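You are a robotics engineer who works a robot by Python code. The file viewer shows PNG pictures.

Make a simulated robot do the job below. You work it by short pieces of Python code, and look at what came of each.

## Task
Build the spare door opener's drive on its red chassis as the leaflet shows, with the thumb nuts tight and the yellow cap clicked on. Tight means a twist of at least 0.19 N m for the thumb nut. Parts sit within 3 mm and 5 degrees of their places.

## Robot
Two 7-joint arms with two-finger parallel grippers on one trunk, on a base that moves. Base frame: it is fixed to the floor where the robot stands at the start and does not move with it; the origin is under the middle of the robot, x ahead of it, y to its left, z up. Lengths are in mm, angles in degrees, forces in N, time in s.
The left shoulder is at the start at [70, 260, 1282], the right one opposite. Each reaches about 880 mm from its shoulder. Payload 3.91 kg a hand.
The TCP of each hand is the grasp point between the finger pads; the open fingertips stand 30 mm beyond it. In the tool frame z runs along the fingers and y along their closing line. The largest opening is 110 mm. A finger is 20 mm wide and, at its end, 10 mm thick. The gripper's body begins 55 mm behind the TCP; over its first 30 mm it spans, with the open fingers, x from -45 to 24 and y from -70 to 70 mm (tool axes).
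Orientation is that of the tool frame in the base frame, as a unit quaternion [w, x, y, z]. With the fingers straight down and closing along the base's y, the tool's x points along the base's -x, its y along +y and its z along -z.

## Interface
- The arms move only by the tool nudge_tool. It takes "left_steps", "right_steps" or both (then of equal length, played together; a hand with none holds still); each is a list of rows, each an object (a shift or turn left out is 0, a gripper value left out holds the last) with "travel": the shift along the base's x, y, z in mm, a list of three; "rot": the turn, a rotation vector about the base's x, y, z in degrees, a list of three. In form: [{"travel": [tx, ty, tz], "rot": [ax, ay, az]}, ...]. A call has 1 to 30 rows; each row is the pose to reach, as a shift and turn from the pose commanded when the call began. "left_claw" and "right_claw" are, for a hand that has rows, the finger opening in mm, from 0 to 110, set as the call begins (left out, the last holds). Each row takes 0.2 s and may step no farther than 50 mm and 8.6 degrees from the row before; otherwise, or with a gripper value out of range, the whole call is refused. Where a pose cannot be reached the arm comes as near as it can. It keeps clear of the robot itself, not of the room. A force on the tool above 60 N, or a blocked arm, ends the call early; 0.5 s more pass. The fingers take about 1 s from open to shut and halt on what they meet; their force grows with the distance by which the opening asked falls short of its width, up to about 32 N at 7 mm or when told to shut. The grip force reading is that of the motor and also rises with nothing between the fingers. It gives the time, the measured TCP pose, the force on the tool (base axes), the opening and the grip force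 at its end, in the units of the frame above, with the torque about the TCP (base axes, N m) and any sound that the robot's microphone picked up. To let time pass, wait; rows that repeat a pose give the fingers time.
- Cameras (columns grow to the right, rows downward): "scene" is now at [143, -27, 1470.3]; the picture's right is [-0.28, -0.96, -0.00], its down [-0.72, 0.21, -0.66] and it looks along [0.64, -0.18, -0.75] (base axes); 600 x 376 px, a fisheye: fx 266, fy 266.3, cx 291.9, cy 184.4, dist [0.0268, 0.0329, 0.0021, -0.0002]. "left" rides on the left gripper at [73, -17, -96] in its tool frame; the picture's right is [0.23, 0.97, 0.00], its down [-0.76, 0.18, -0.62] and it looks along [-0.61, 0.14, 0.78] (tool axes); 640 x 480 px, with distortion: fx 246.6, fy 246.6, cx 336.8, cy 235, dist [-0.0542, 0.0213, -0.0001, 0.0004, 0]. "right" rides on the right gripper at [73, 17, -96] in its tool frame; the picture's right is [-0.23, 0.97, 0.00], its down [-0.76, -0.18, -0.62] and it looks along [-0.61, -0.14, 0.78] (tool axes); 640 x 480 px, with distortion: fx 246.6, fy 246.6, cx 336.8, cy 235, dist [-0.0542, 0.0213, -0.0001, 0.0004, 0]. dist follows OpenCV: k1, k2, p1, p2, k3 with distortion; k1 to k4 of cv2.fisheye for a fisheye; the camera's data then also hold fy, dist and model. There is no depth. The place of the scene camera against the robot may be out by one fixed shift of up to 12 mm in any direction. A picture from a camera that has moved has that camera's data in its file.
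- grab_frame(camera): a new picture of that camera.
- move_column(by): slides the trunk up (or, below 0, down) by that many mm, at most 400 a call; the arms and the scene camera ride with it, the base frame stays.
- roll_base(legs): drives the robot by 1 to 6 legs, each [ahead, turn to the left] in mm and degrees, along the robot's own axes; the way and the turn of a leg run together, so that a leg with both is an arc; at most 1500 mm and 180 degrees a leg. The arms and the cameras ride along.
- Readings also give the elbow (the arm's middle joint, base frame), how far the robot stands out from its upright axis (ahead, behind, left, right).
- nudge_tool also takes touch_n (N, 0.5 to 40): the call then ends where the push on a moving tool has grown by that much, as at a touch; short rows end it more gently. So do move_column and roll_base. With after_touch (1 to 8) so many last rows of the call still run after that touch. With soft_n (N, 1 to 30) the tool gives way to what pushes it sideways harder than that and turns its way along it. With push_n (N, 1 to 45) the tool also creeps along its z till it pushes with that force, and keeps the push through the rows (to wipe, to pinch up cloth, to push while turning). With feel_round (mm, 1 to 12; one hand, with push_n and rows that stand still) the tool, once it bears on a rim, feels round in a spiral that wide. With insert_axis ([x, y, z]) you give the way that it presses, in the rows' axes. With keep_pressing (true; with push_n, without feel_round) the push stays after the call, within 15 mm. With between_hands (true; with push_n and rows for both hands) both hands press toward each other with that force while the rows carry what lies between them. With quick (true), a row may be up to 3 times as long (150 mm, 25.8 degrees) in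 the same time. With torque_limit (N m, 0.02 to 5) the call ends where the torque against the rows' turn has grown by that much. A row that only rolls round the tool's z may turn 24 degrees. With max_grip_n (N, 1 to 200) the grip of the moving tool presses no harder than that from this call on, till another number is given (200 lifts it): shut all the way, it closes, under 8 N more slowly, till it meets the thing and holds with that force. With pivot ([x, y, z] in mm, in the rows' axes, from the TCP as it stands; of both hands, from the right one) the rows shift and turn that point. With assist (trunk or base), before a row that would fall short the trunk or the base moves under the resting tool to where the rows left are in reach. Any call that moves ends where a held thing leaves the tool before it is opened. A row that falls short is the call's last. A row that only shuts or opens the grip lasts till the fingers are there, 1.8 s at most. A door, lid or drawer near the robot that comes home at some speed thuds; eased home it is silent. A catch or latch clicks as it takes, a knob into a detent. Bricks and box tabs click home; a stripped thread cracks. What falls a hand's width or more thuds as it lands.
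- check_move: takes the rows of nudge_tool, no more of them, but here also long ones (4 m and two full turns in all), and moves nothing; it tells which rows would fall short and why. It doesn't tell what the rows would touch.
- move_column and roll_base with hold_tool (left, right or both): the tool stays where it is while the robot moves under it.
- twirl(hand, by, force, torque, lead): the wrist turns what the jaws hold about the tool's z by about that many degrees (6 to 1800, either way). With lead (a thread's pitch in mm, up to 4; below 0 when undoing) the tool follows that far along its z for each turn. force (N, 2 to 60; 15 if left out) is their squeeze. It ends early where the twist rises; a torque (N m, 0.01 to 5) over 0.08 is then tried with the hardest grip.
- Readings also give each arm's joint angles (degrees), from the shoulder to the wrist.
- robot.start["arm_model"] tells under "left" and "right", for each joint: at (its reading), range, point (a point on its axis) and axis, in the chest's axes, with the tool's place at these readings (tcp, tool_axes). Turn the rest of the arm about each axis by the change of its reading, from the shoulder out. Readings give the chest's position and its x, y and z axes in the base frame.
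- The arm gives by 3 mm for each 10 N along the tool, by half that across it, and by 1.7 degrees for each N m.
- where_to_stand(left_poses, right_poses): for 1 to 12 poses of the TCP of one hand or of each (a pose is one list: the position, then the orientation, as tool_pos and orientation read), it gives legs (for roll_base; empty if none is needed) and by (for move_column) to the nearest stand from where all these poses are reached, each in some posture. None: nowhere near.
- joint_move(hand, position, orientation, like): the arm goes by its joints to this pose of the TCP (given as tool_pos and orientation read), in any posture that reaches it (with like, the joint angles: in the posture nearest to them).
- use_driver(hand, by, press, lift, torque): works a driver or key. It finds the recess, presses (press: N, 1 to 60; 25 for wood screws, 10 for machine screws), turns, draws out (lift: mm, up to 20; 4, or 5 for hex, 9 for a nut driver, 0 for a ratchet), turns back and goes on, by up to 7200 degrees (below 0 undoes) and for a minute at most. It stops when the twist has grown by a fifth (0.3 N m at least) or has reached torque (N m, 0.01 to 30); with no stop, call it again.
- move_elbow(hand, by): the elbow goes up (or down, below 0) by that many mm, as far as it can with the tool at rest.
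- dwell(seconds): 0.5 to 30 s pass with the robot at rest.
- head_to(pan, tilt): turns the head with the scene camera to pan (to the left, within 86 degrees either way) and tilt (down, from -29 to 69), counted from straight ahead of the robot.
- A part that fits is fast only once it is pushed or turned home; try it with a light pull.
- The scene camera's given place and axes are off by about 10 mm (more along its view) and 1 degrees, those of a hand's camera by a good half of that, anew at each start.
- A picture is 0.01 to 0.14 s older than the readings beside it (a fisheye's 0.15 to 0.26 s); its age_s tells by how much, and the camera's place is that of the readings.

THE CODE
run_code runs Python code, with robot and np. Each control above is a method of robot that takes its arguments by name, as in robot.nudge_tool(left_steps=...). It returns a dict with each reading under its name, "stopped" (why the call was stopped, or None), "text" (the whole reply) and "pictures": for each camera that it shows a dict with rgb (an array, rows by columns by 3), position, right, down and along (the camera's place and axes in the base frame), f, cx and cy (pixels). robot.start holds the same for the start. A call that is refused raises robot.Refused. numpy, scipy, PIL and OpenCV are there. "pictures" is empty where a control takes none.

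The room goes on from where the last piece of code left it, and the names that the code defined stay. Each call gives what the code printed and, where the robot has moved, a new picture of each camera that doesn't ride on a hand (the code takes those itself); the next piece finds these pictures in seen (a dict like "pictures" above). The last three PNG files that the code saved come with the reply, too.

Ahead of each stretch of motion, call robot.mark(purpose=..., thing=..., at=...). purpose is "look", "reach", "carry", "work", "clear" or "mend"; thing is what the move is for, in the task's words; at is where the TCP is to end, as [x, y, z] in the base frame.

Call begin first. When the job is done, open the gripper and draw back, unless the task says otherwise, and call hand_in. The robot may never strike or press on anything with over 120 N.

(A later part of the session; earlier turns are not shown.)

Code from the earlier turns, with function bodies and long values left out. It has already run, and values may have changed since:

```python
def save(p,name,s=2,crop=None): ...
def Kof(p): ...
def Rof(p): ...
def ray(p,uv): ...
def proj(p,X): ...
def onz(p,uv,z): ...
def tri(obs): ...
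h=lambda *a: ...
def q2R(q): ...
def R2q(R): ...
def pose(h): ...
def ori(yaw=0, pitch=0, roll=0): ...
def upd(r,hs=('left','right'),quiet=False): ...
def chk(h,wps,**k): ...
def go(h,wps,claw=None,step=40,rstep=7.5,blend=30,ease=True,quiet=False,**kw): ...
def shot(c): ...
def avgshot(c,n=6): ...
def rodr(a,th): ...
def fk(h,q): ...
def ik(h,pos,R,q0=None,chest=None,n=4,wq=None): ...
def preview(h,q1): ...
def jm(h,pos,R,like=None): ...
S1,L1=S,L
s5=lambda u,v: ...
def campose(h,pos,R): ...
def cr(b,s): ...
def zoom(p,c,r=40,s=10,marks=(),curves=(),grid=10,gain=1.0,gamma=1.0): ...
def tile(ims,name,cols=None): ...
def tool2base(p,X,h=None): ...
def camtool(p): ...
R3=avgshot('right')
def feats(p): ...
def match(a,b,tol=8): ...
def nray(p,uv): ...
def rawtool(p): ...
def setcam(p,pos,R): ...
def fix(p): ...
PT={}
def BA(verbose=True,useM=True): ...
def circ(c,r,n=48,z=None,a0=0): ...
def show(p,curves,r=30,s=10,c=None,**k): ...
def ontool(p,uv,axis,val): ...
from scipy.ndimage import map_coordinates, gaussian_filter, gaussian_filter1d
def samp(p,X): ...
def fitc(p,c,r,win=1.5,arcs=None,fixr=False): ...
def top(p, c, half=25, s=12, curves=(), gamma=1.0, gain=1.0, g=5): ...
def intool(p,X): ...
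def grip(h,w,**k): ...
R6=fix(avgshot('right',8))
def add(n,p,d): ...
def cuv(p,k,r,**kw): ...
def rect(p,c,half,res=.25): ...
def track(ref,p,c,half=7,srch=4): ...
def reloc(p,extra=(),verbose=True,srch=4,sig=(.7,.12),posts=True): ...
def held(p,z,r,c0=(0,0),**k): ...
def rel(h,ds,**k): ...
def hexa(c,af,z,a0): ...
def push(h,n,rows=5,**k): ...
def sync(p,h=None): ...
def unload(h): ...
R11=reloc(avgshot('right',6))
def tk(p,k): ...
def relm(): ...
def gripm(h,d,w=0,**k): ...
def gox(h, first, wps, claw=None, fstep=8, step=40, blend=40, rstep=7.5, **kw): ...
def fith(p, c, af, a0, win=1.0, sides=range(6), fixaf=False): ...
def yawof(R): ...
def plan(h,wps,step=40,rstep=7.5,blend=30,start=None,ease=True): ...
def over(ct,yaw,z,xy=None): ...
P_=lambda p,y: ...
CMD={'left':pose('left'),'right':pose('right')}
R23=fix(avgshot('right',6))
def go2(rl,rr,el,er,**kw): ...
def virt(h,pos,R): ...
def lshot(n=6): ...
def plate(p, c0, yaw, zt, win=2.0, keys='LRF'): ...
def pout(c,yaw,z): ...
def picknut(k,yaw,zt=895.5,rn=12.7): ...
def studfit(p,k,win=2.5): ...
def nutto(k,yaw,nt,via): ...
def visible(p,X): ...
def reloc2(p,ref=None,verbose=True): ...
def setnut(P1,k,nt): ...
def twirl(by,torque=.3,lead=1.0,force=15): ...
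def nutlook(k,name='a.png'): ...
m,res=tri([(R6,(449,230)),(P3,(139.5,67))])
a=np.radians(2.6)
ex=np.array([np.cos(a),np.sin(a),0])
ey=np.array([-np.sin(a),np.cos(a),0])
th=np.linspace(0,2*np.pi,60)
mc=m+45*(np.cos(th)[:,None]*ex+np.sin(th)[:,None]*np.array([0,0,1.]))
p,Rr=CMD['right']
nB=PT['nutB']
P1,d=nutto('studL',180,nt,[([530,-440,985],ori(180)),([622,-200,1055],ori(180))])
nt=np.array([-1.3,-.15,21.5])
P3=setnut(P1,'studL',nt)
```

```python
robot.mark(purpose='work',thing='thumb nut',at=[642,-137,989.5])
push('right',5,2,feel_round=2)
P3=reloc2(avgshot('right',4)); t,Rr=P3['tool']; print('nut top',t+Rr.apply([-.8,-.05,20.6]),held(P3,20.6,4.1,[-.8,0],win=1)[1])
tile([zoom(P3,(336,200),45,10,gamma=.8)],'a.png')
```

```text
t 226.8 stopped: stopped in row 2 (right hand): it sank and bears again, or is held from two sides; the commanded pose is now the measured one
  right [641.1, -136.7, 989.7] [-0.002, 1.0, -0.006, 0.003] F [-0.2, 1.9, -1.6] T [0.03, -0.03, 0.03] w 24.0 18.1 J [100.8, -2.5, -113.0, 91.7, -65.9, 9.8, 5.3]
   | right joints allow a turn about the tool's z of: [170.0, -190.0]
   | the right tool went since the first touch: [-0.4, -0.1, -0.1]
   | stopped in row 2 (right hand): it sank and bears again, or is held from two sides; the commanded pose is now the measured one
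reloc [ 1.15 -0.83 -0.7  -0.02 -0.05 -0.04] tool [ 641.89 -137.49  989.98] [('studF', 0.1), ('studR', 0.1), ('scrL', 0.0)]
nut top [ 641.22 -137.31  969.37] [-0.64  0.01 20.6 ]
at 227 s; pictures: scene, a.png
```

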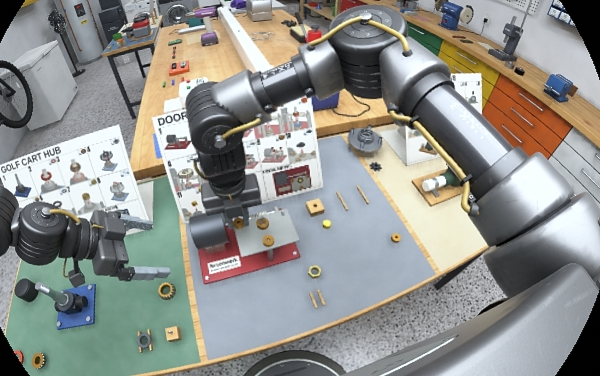

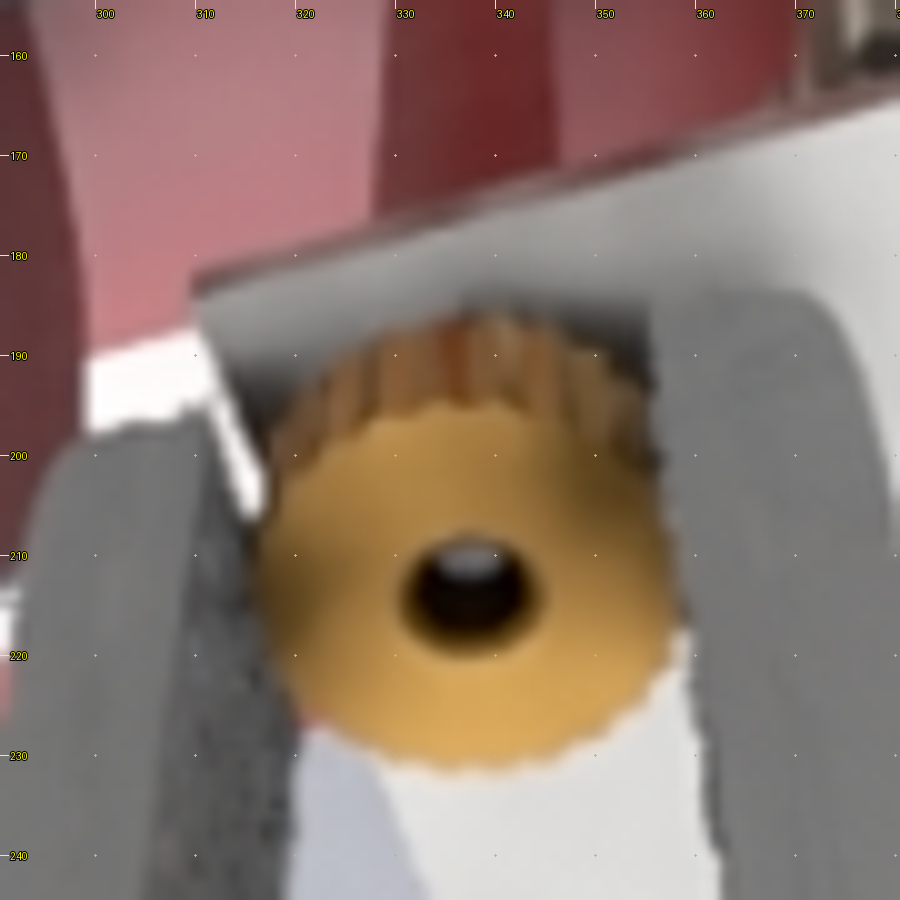

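```python
robot.mark(purpose='work',thing='thumb nut',at=[642,-137,987])
twirl(1800,lead=.7)
P4=nutlook('studL')
```

```text
t 297.9 stopped: the twist at the wrist rose to the torque asked for
  right [642.9, -135.4, 987.6] [0.001, 0.888, 0.459, 0.004] F [0.0, 0.7, 0.1] T [0.04, 0.02, 0.01] w 37.4 0.0 J [101.5, -3.3, -114.8, 91.5, -64.0, 10.4, -49.5]
   | fingers rolled: 1503.0
   | strokes: 12
   | stopped: the twist at the wrist rose to the torque asked for
reloc [ 1.15 -0.03 -0.52  0.01 -0.02  0.06] tool [ 643.06 -135.25  987.59] [('scrL', 0.0), ('scrB', 0.1)]
yaw 234.72668577971893
at 298 s; pictures: scene, a.png
```

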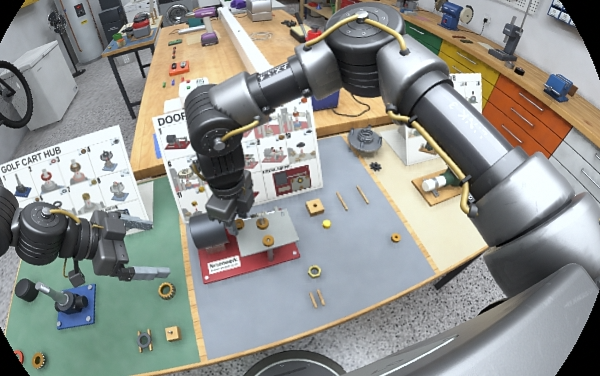

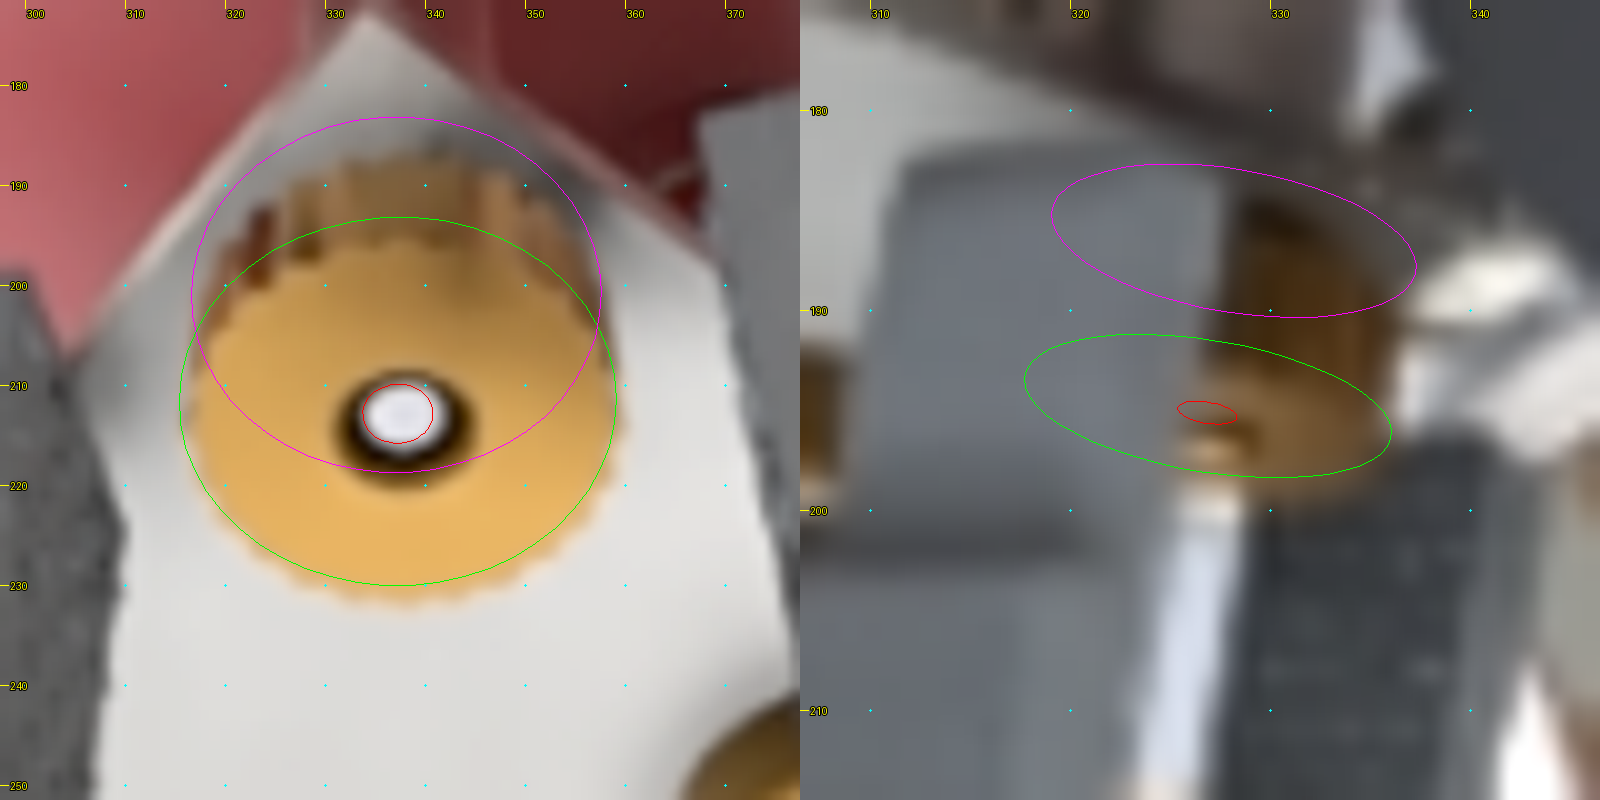

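```python
p,Rr=CMD['right']; nC=PT['nutC']+[-1.5,1.2,0]
robot.mark(purpose='reach',thing='thumb nut',at=[nC[0],nC[1],897])
gox('right',[0,0,22],[([p[0],p[1],1065],ori(228)),([600,-300,1045],ori(205)),([nC[0],nC[1]+10,975],ori(180)),([nC[0],nC[1],922],ori(180))],fstep=11,blend=35,step=42,rstep=8.4)
nt=picknut('nutC',180,zt=897,rn=12.15)
P1,d=nutto('studR',180,nt,[([552,-500,985],ori(180)),([635,-275,1052],ori(180))]); print(d, held(P1,nt[2],12.1,nt[:2],win=1))
```

```text
t 301.7 stopped: None
  right [535.4, -521.8, 922.6] [0.002, 1.0, 0.0, -0.001] F [0.6, 0.3, -0.6] T [0.0, 0.04, -0.02] w 37.4 0.1 J [96.1, 58.5, -123.0, 124.3, -65.1, -12.6, -27.5]
   | right joints allow a turn about the tool's z of: [200.0, -140.0]
reloc [0. 0. 0. 0. 0. 0.] tool [ 535.38 -522.05  921.61] []
nut [ 538.54 -521.88  873.  ] 3.379599448309926
reloc [0. 0. 0. 0. 0. 0.] tool [ 540.46 -522.14  897.83] []
[-1.54 -0.51 24.83]
t 304.0 stopped: None
  right [539.7, -520.4, 897.6] [-0.002, 1.0, 0.0, 0.001] F [-0.2, 0.2, 0.6] T [-0.02, -0.02, -0.05] w 23.6 18.8 J [92.1, 57.9, -123.0, 121.2, -61.8, -14.6, -30.3]
   | right joints allow a turn about the tool's z of: [200.0, -140.0]
reloc [0. 0. 0. 0. 0. 0.] tool [ 538.95 -521.12  898.  ] []
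[ 0.15  0.01 25.  ] 3.240128523142548 [-0.41 -0.38 25.  ] 12.236857031167409
t 307.3 stopped: None
  right [646.0, -240.3, 1032.1] [0.002, 1.0, -0.001, 0.0] F [-0.5, 0.0, -0.4] T [0.01, 0.01, 0.01] w 23.6 18.7 J [106.7, 12.6, -113.4, 104.6, -67.2, 10.8, 1.3]
   | right joints allow a turn about the tool's z of: [170.0, -180.0]
reloc [ 2.34 -0.79  0.65 -0.06 -0.12  0.05] tool [ 647.59 -241.54 1031.9 ] [('cap', 0.1), ('scrB', 0.1)]
nut [ 647.05 -241.54 1006.9 ] [-0.57 -0.08 25.  ] 4.045584395871885 stud [ 646.46 -241.06  963.1 ] 1.8285695229306036 tilt [ 0.09 -0.19]
[-0.59  0.49] (array([ 647.2 , -241.46, 1006.9 ]), array([-0.43, -0.16, 25.  ]), np.float64(12.115197979925354))
at 307 s; pictures: scene, b.png, a.png
```

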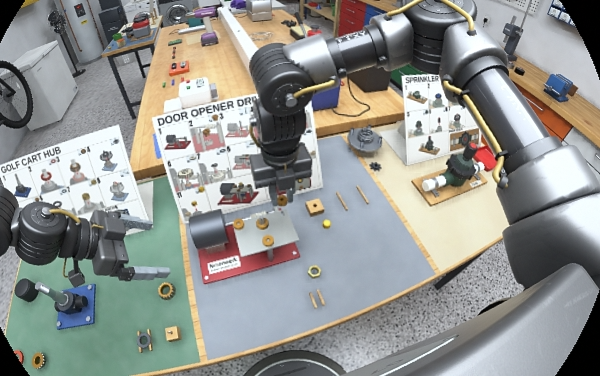

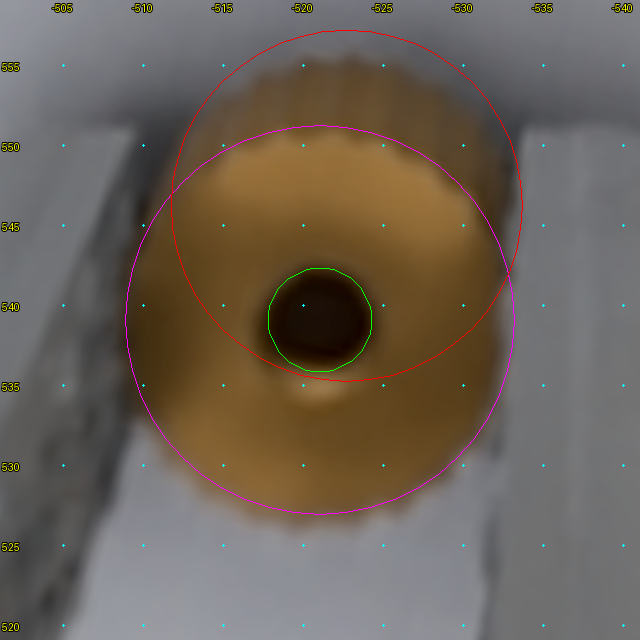

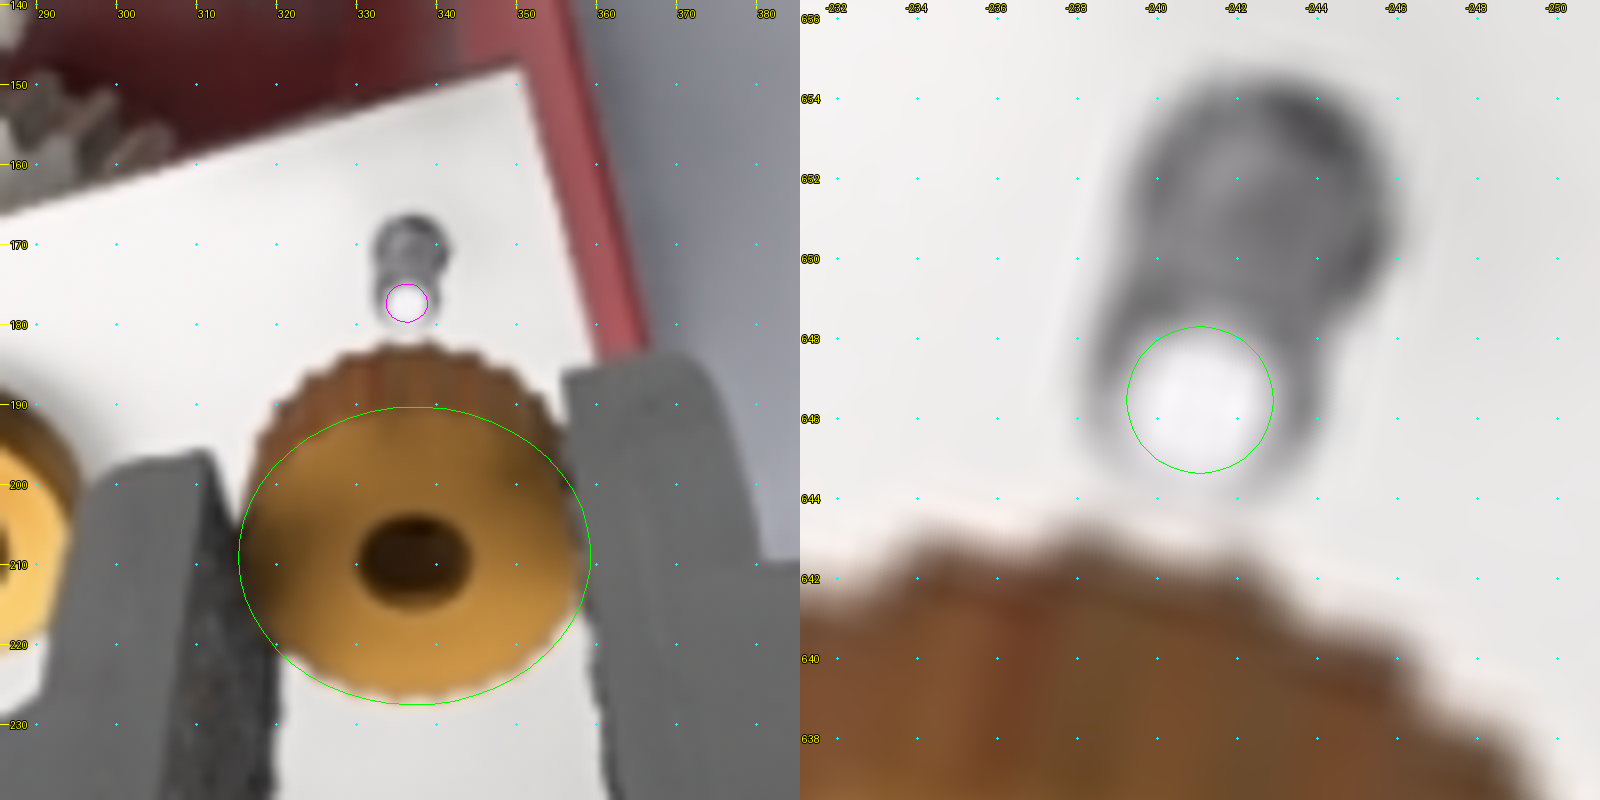

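```python
nt=np.array([-.15,-.05,24.4])
P3=setnut(P1,'studR',nt)
tile([zoom(P3,(336,200),45,10,gamma=.8)],'a.png')
```

```text
reloc [ 2.64 -0.74  0.37 -0.08 -0.03 -0.  ] tool [ 647.89 -241.49 1031.62] [('studL', 0.1), ('cap', 0.2), ('scrB', 0.1)]
stud [ 646.79 -241.05  963.1 ] d [ -0.95   0.48 -44.12]
reloc [ 1.99 -1.23  0.04 -0.03 -0.03 -0.03] tool [ 646.43 -242.29 1003.03] [('studL', 0.0), ('scrB', 0.1)]
d [  0.5    1.28 -15.53]
t 310.4 stopped: stopped in row 6 (right hand): the force on the tool changed by as much as was asked; the commanded pose now lies on the row's line, as far along as the tool got
  right [644.5, -239.4, 993.4] [0.002, 1.0, -0.001, 0.0] F [-0.8, -0.5, 0.4] T [0.0, 0.04, 0.01] w 23.5 18.0 J [102.5, 11.9, -115.1, 103.1, -65.7, 6.8, 0.4]
   | right joints allow a turn about the tool's z of: [170.0, -180.0]
   | stopped in row 6 (right hand): the force on the tool changed by as much as was asked; the commanded pose now lies on the row's line, as far along as the tool got
reloc [ 2.79 -1.38 -0.09 -0.03 -0.05 -0.03] tool [ 646.99 -240.91  993.64] [('studL', 0.0), ('scrB', 0.1)]
nut top [ 646.85 -240.94  969.24] [-0.49 -0.04 24.4 ]
at 310 s; pictures: scene, a.png
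```

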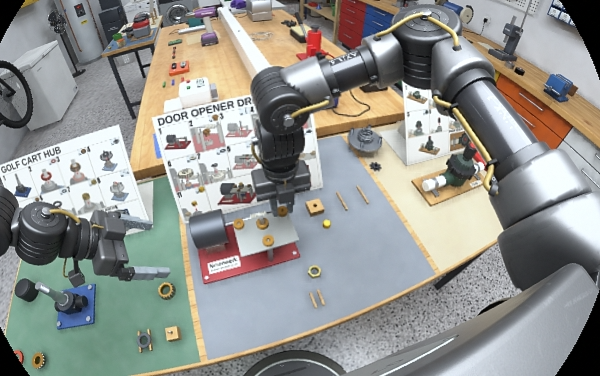

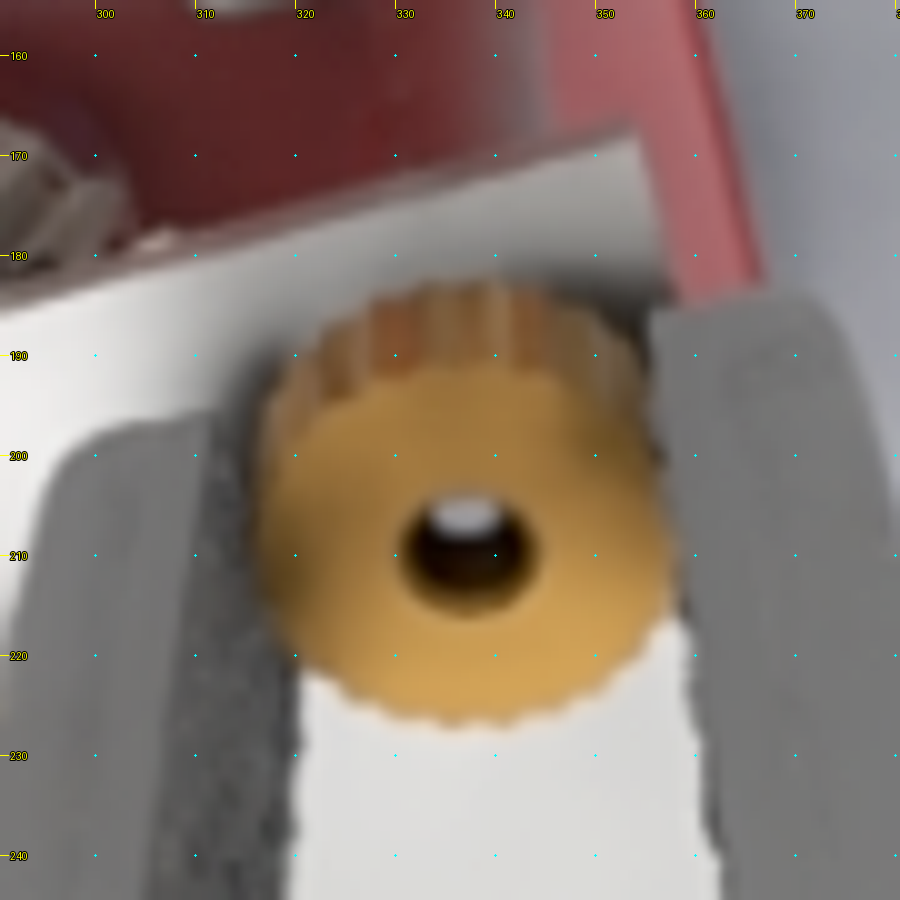

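```python
robot.mark(purpose='work',thing='thumb nut',at=[646,-241,989])
twirl(1800,lead=1.0)
P4=nutlook('studR')
s_=PT['spr']; print(s_)
tile([top(R11,s_,25,14,gamma=.6),top(R11,[850,-620,890],110,3.2,g=20)],'b.png')
for n,(u,v) in {'hub top':(h(268,628),None),'stud':(h(172,598),None)}.items(): print(n,[onz(R11,u,z) for z in (900,920,940)])
save(P4,'c.png',2,(0,0,640,400))
```

```text
t 377.3 stopped: None
  right [646.1, -240.7, 988.5] [0.002, 0.989, -0.147, 0.001] F [-1.5, 0.2, 1.5] T [0.01, -0.03, 0.0] w 38.0 0.1 J [90.4, 14.9, -96.4, 100.3, -83.9, -0.9, 12.8]
   | fingers rolled: 1517.0
   | strokes: 11
reloc [ 1.58 -0.78  0.69 -0.1   0.01 -0.03] tool [ 646.85 -241.08  989.48] [('studL', 0.1), ('cap', 0.2), ('scrB', 0.2)]
yaw 163.00323428622954
[ 802.57 -602.58  870.09]
hub top [array([ 936.31, -634.48,  900.  ]), array([ 904.99, -605.85,  920.  ]), array([ 873.68, -577.22,  940.  ])]
stud [array([ 903.78, -683.8 ,  900.  ]), array([ 875.75, -650.18,  920.  ]), array([ 847.73, -616.56,  940.  ])]
at 377 s; pictures: scene, a.png, b.png, c.png
```

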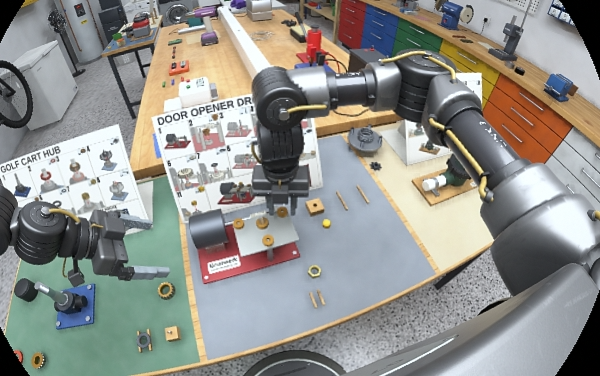

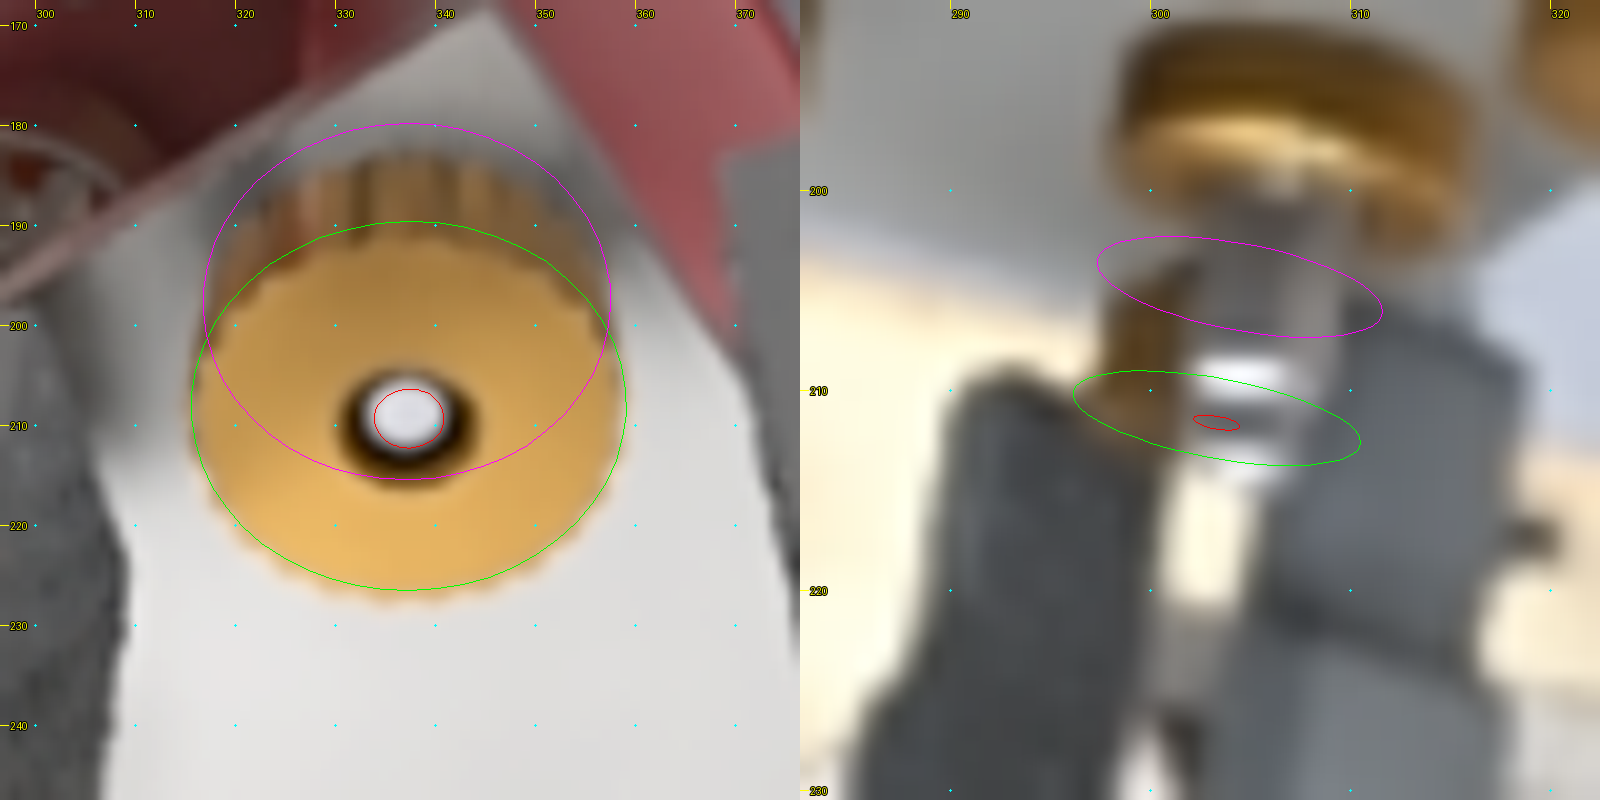

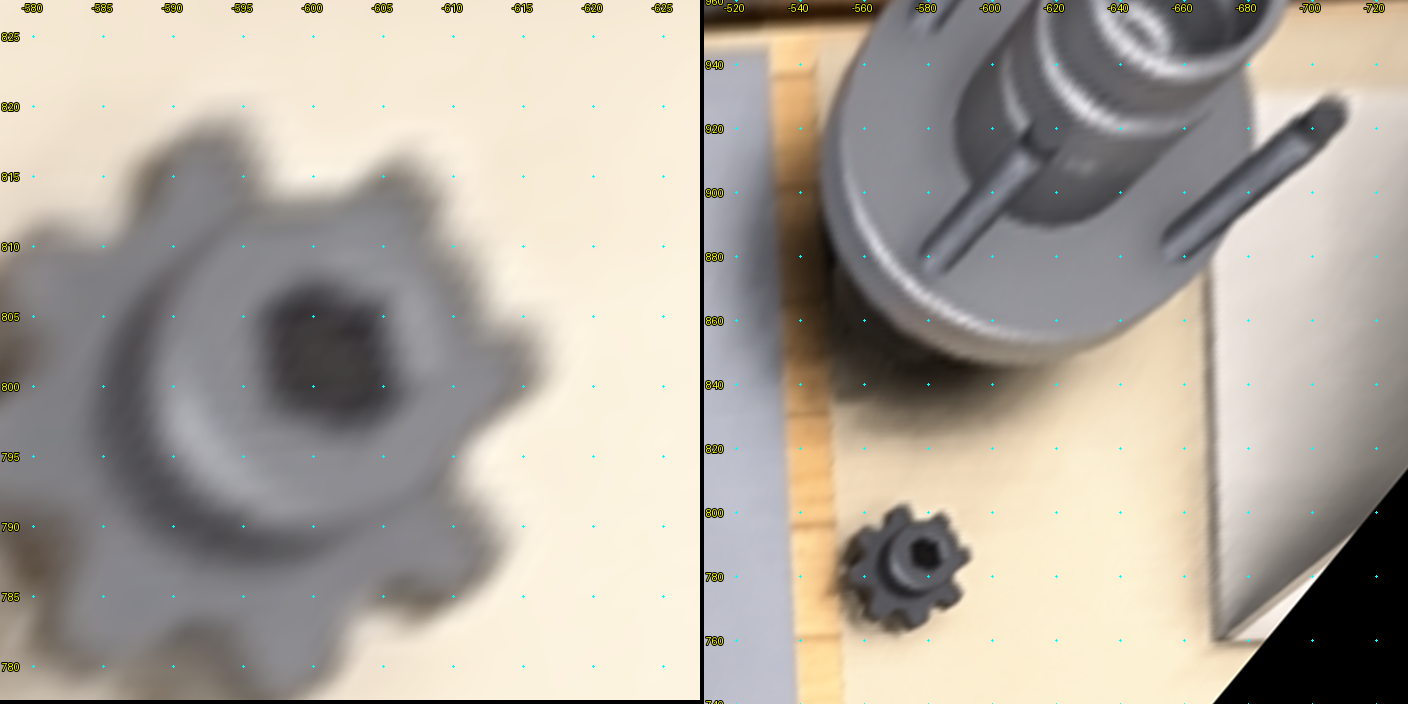

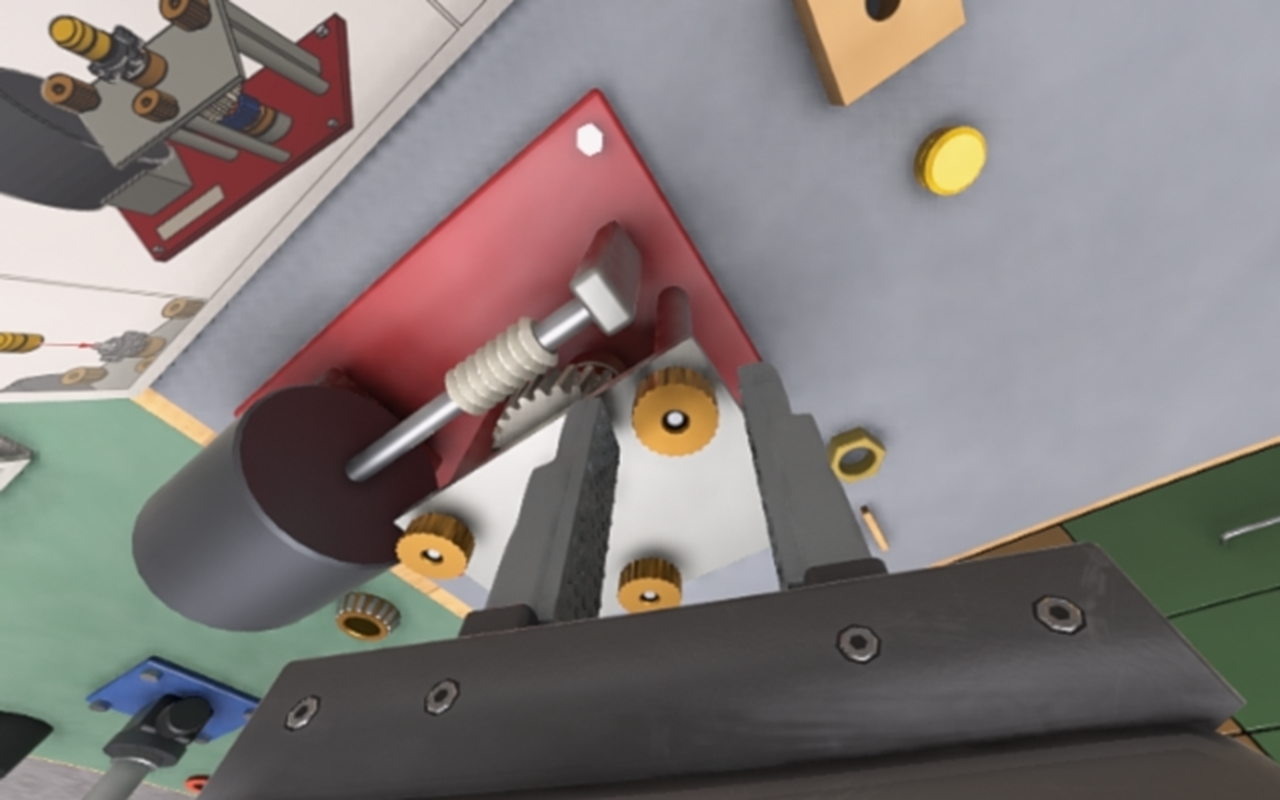

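```python
twirl(360,lead=1.0)
P4=nutlook('studR')
# sprinkler leaflet near the sprocket
print('spr leaflet corner',tri([(R11,h(30,405)),(R23,h(672,473))]),onz(R11,h(30,405),860), onz(S1,(412,132),860), [onz(S1,(405.5,55),z) for z in (1100,1140)])
print('our leaflet corner',onz(R6,(162,256),860))
```

```text
t 399.0 stopped: None
  right [645.9, -240.1, 988.3] [0.003, -0.367, 0.93, -0.003] F [-0.7, 0.1, 0.0] T [0.01, -0.01, 0.01] w 38.0 0.0 J [89.8, 14.8, -95.5, 100.3, -84.8, -1.6, 132.7]
   | fingers rolled: 360.0
   | strokes: 5
reloc [-0.15 -1.22  0.38 -0.    0.   -0.04] tool [ 645.52 -241.29  988.34] [('studF', 0.1), ('studL', 0.2)]
yaw 43.06434170879788
spr leaflet corner (array([ 775.66, -710.48,  864.97]), [array([-0. ,  0.2]), array([ 0. , -0.1])]) [ 778.55 -717.88  860.  ] [ 778.38 -715.53  860.  ] [array([ 983.35, -755.  , 1100.  ]), array([ 890.76, -673.76, 1140.  ])]
our leaflet corner [ 771.24 -403.04  860.  ]
at 399 s; pictures: scene, a.png
```

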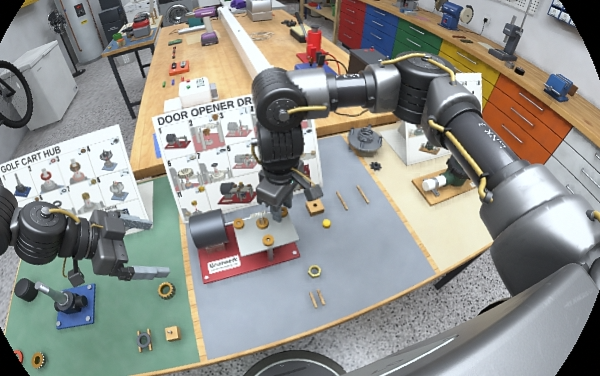

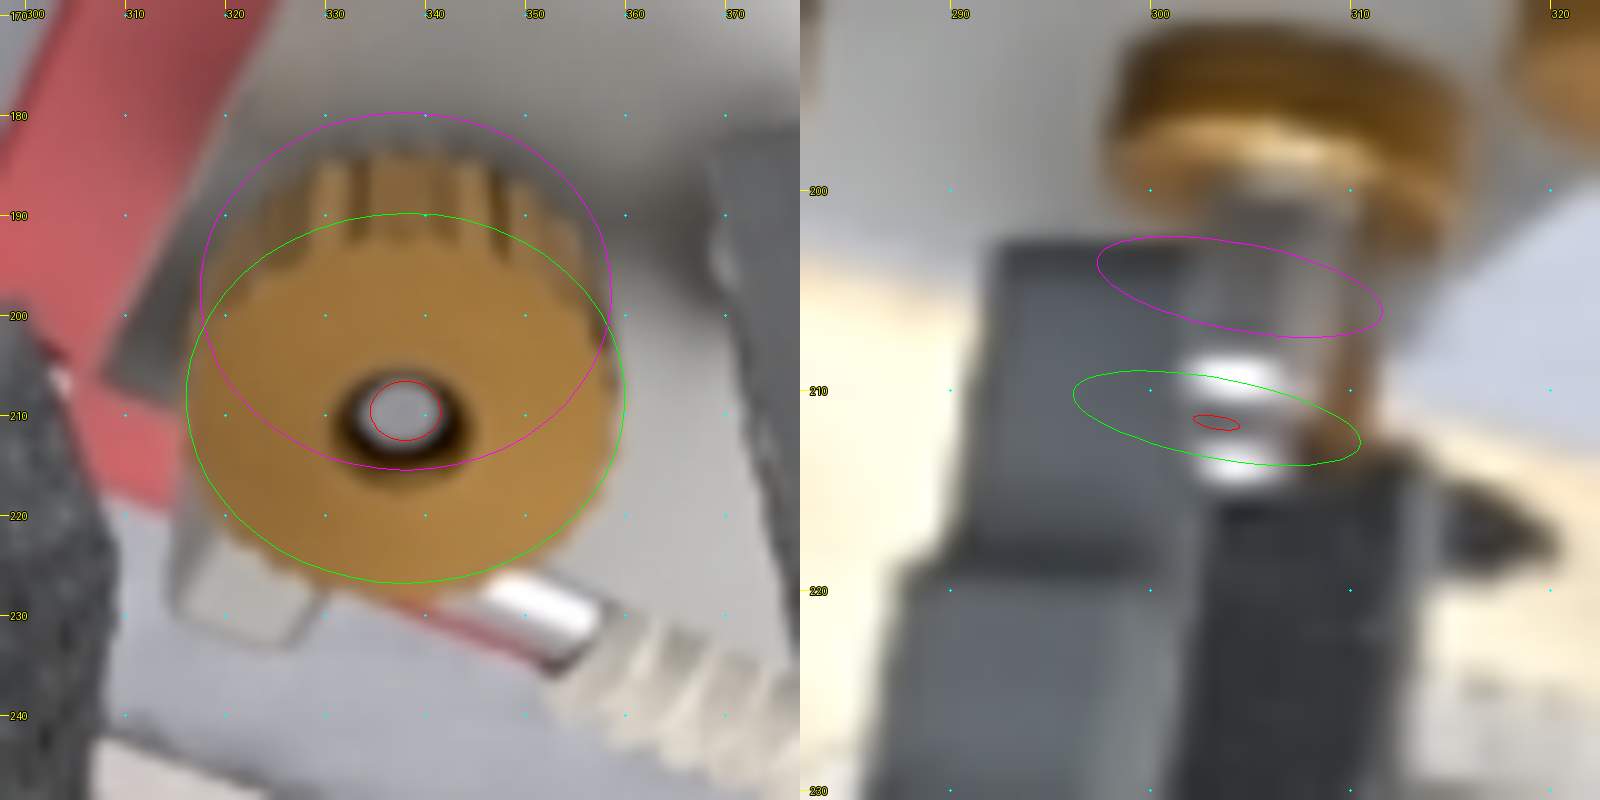

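```python
c=studfit(P4,'studR')[0]; d=c-P4['tool'][0]; d[2]=-1; print(d)
gripm('right',d,max_grip_n=200)
rows=[{'rot':[0,0,-1.5*(i+1)]} for i in range(12)]
r=upd(robot.nudge_tool(right_steps=rows,torque_limit=.3),('right',)); print(r['text'])
P5=reloc2(avgshot('right',6)); print(yawof(P5['tool'][1]))
s=PT['studR']; tile([top(P4,[s[0],s[1],964.4],16,24),top(P5,[s[0],s[1],964.4],16,24)],'a.png')
```

```text
[ 0.72  0.45 -1.  ]
t 399.8 stopped: None
  right [644.8, -240.4, 987.1] [0.002, -0.366, 0.931, -0.005] F [-1.7, 1.1, 0.3] T [-0.07, -0.05, -0.06] w 23.3 31.7 J [91.2, 14.6, -98.2, 100.5, -82.4, -0.7, 133.2]
   | right joints allow a turn about the tool's z of: [40.0, -320.0]
t 403.2 stopped: stopped in row 9 (right hand): the torque grew by the amount asked; the commanded pose is now the measured one
  right [645.8, -239.8, 986.5] [0.0, -0.281, 0.96, -0.001] F [-0.3, -0.7, 0.0] T [0.08, 0.07, -0.17] w 23.2 31.6 J [98.6, 13.0, -109.7, 101.8, -71.0, 4.5, 145.8]
   | right joints allow a turn about the tool's z of: [30.0, -330.0]
   | stopped in row 9 (right hand): the torque grew by the amount asked; the commanded pose is now the measured one
time_s: 403.2
left_tool_pos: [575.3, 46.3, 1050.0]
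left_orientation: [0.277, 0.554, 0.759, -0.201]
left_contact_force: [-0.3, -0.2, 0.2]
left_wrist_torque: [0.0, 0.02, -0.01]
left_grip_width: 109.9
left_grip_force: 0.1
left_joint angles: [96.2, 58.5, -105.9, 134.3, -39.8, -5.5, 88.4]
left_elbow: [442.3, 421.2, 1298.4]
right_tool_pos: [645.8, -239.8, 986.5]
right_orientation: [0.0, -0.281, 0.96, -0.001]
right_contact_force: [-0.3, -0.7, 0.0]
right_wrist_torque: [0.08, 0.07, -0.17]
right_grip_width: 23.2
right_grip_force: 31.6
right_joint angles: [98.6, 13.0, -109.7, 101.8, -71.0, 4.5, 145.8]
right_elbow: [597.1, -456.6, 1324.2]
right joints allow a turn about the tool's z of: [30.0, -330.0]
trunk travel left (down, up): [-792.0, 148.0]
robot x, y, heading: [152.9, -144.5, 0.6]
stands out: [544.0, 284.0, 638.0, 381.0]
chest position: [152.5, -142.7, 1281.3]
chest axes: [[1.0, 0.0071, -0.0001], [-0.0071, 1.0, 0.0001], [0.0001, -0.0001, 1.0]]
head pan, tilt: [-16.0, 48.3]
stopped in row 9 (right hand): the torque grew by the amount asked; the commanded pose is now the measured one
reloc [ 0.06 -0.78  0.53  0.01 -0.01 -0.01] tool [ 646.33 -240.74  987.08] [('studF', 0.1), ('studL', 0.1)]
32.67815126085766
at 403 s; pictures: scene, a.png
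```

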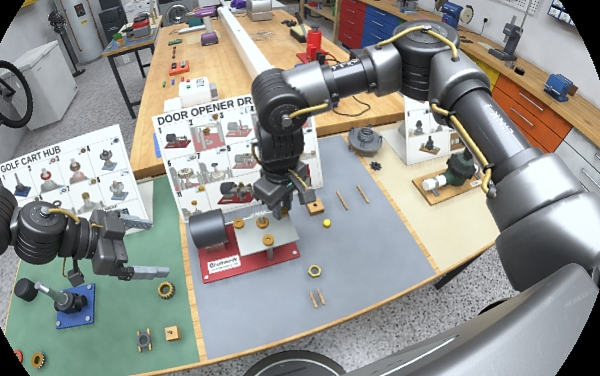

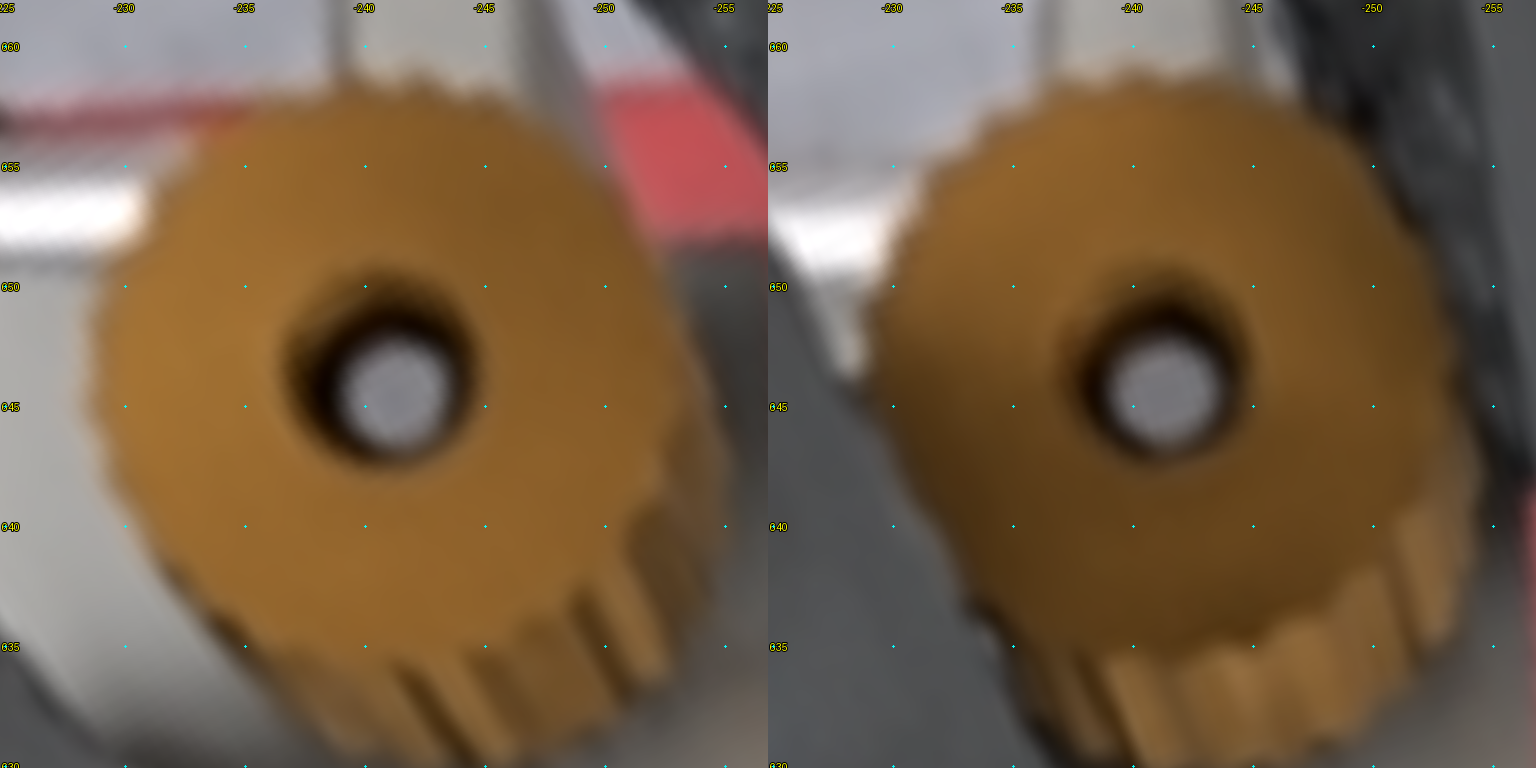

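```python
rows=[{'rot':[0,0,-a]} for a in (1,2,3,3,3)]
r=upd(robot.nudge_tool(right_steps=rows),('right',))
P6=reloc2(avgshot('right',6)); print(yawof(P6['tool'][1]))
def knurl(p,s):
    c,_=fitc(p,[s[0],s[1],964.4],12.1,win=1); y=yawof(p['tool'][1]); a=np.radians(np.arange(y-50,y+40,.5)); n=np.c_[np.cos(a),np.sin(a),0*a]
    I=samp(p,c+12.1*n); v=I[:,2]/I.sum(1); v=v-gaussian_filter1d(v,20)
    return [(m,round(float(abs((v*np.exp(1j*m*a)).sum())),2),round(float(np.degrees(np.angle((v*np.exp(1j*m*a)).sum()))/m),1)) for m in (20,24,28)]
for p_ in (P4,P5,P6): print(knurl(p_,s))
```

```text
t 404.2 stopped: None
  right [645.9, -239.8, 986.5] [-0.001, -0.264, 0.965, 0.0] F [0.5, -1.6, 0.9] T [0.16, 0.06, 0.23] w 23.3 32.0 J [98.4, 13.1, -109.5, 101.7, -71.4, 4.5, 147.8]
   | right joints allow a turn about the tool's z of: [20.0, -330.0]
reloc [-0.02 -0.58  0.35  0.08  0.04  0.01] tool [ 646.53 -240.76  986.98] [('studF', 0.0), ('studL', 0.1), ('scrL', 0.1)]
30.649594646054652
[(20, 0.3, 3.7), (24, 0.9, -1.0), (28, 0.24, -0.1)]
[(20, 0.38, -8.0), (24, 1.06, -3.9), (28, 0.17, 1.8)]
[(20, 0.46, -6.4), (24, 1.04, -4.6), (28, 0.1, 4.4)]
at 404 s; pictures: scene
```

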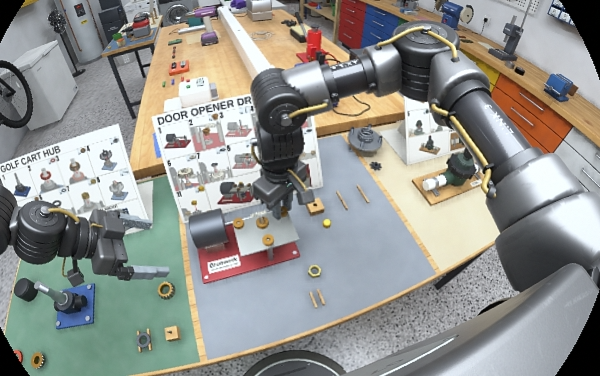

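```python
rows=[{'rot':[0,0,-a]} for a in (1,2,3,3)]
r=upd(robot.nudge_tool(right_steps=rows),('right',))
P7=reloc2(avgshot('right',6)); print(yawof(P7['tool'][1]),knurl(P7,s))
```

```text
t 405.1 stopped: None
  right [645.9, -239.8, 986.5] [-0.001, -0.24, 0.971, -0.002] F [1.9, -0.5, -0.4] T [0.02, 0.0, 0.33] w 23.3 32.0 J [98.2, 13.1, -109.0, 101.8, -71.8, 4.3, 150.7]
   | right joints allow a turn about the tool's z of: [20.0, -330.0]
reloc [ 0.67 -1.04  0.71  0.14  0.03 -0.04] tool [ 646.34 -240.82  987.07] [('studF', 0.1), ('studL', 0.1), ('scrL', 0.2)]
27.752205348136314 [(20, 0.1, 2.3), (24, 0.97, -6.1), (28, 0.18, -4.1)]
at 405 s; pictures: scene
```

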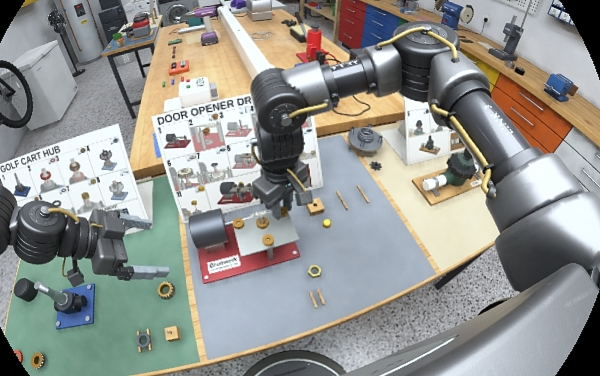

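```python
sync(P7); p,Rr=CMD['right']
robot.mark(purpose='clear',thing='thumb nut',at=[p[0],p[1],1030])
grip('right',38)
CMD['right']=(p,pose('right')[1])
robot.mark(purpose='reach',thing='sprocket',at=[801,-601,899])
gox('right',[0,0,20],[([p[0]+3,p[1]-15,1040],ori(30)),([730,-530,1010],ori(38)),([801,-601,975],ori(40)),([801,-601,930],ori(40))],fstep=10,blend=40,step=40)
R50=fix(avgshot('right',8)); sync(R50); print(R50['tool'][0])
tile([top(R50,[801,-601,872],25,16,gamma=.6)],'b.png'); save(R50,'a.png',2,(0,0,640,400))
```

```text
t 405.7 stopped: None
  right [647.1, -238.6, 988.3] [-0.001, -0.236, 0.972, -0.002] F [0.3, 0.0, -0.6] T [0.01, -0.01, 0.0] w 38.4 0.1 J [98.2, 13.1, -109.0, 101.6, -71.9, 4.5, 151.1]
   | right joints allow a turn about the tool's z of: [20.0, -330.0]
t 409.6 stopped: None
  right [801.8, -599.3, 930.8] [0.001, -0.34, 0.94, 0.0] F [-0.2, 0.3, 0.4] T [-0.01, -0.01, -0.03] w 38.4 0.0 J [89.8, 29.0, -125.4, 40.2, -65.0, 26.3, 67.9]
   | right joints allow a turn about the tool's z of: [130.0, -250.0]
[ 801.94 -599.18  930.22]
at 410 s; pictures: scene, b.png, a.png
```

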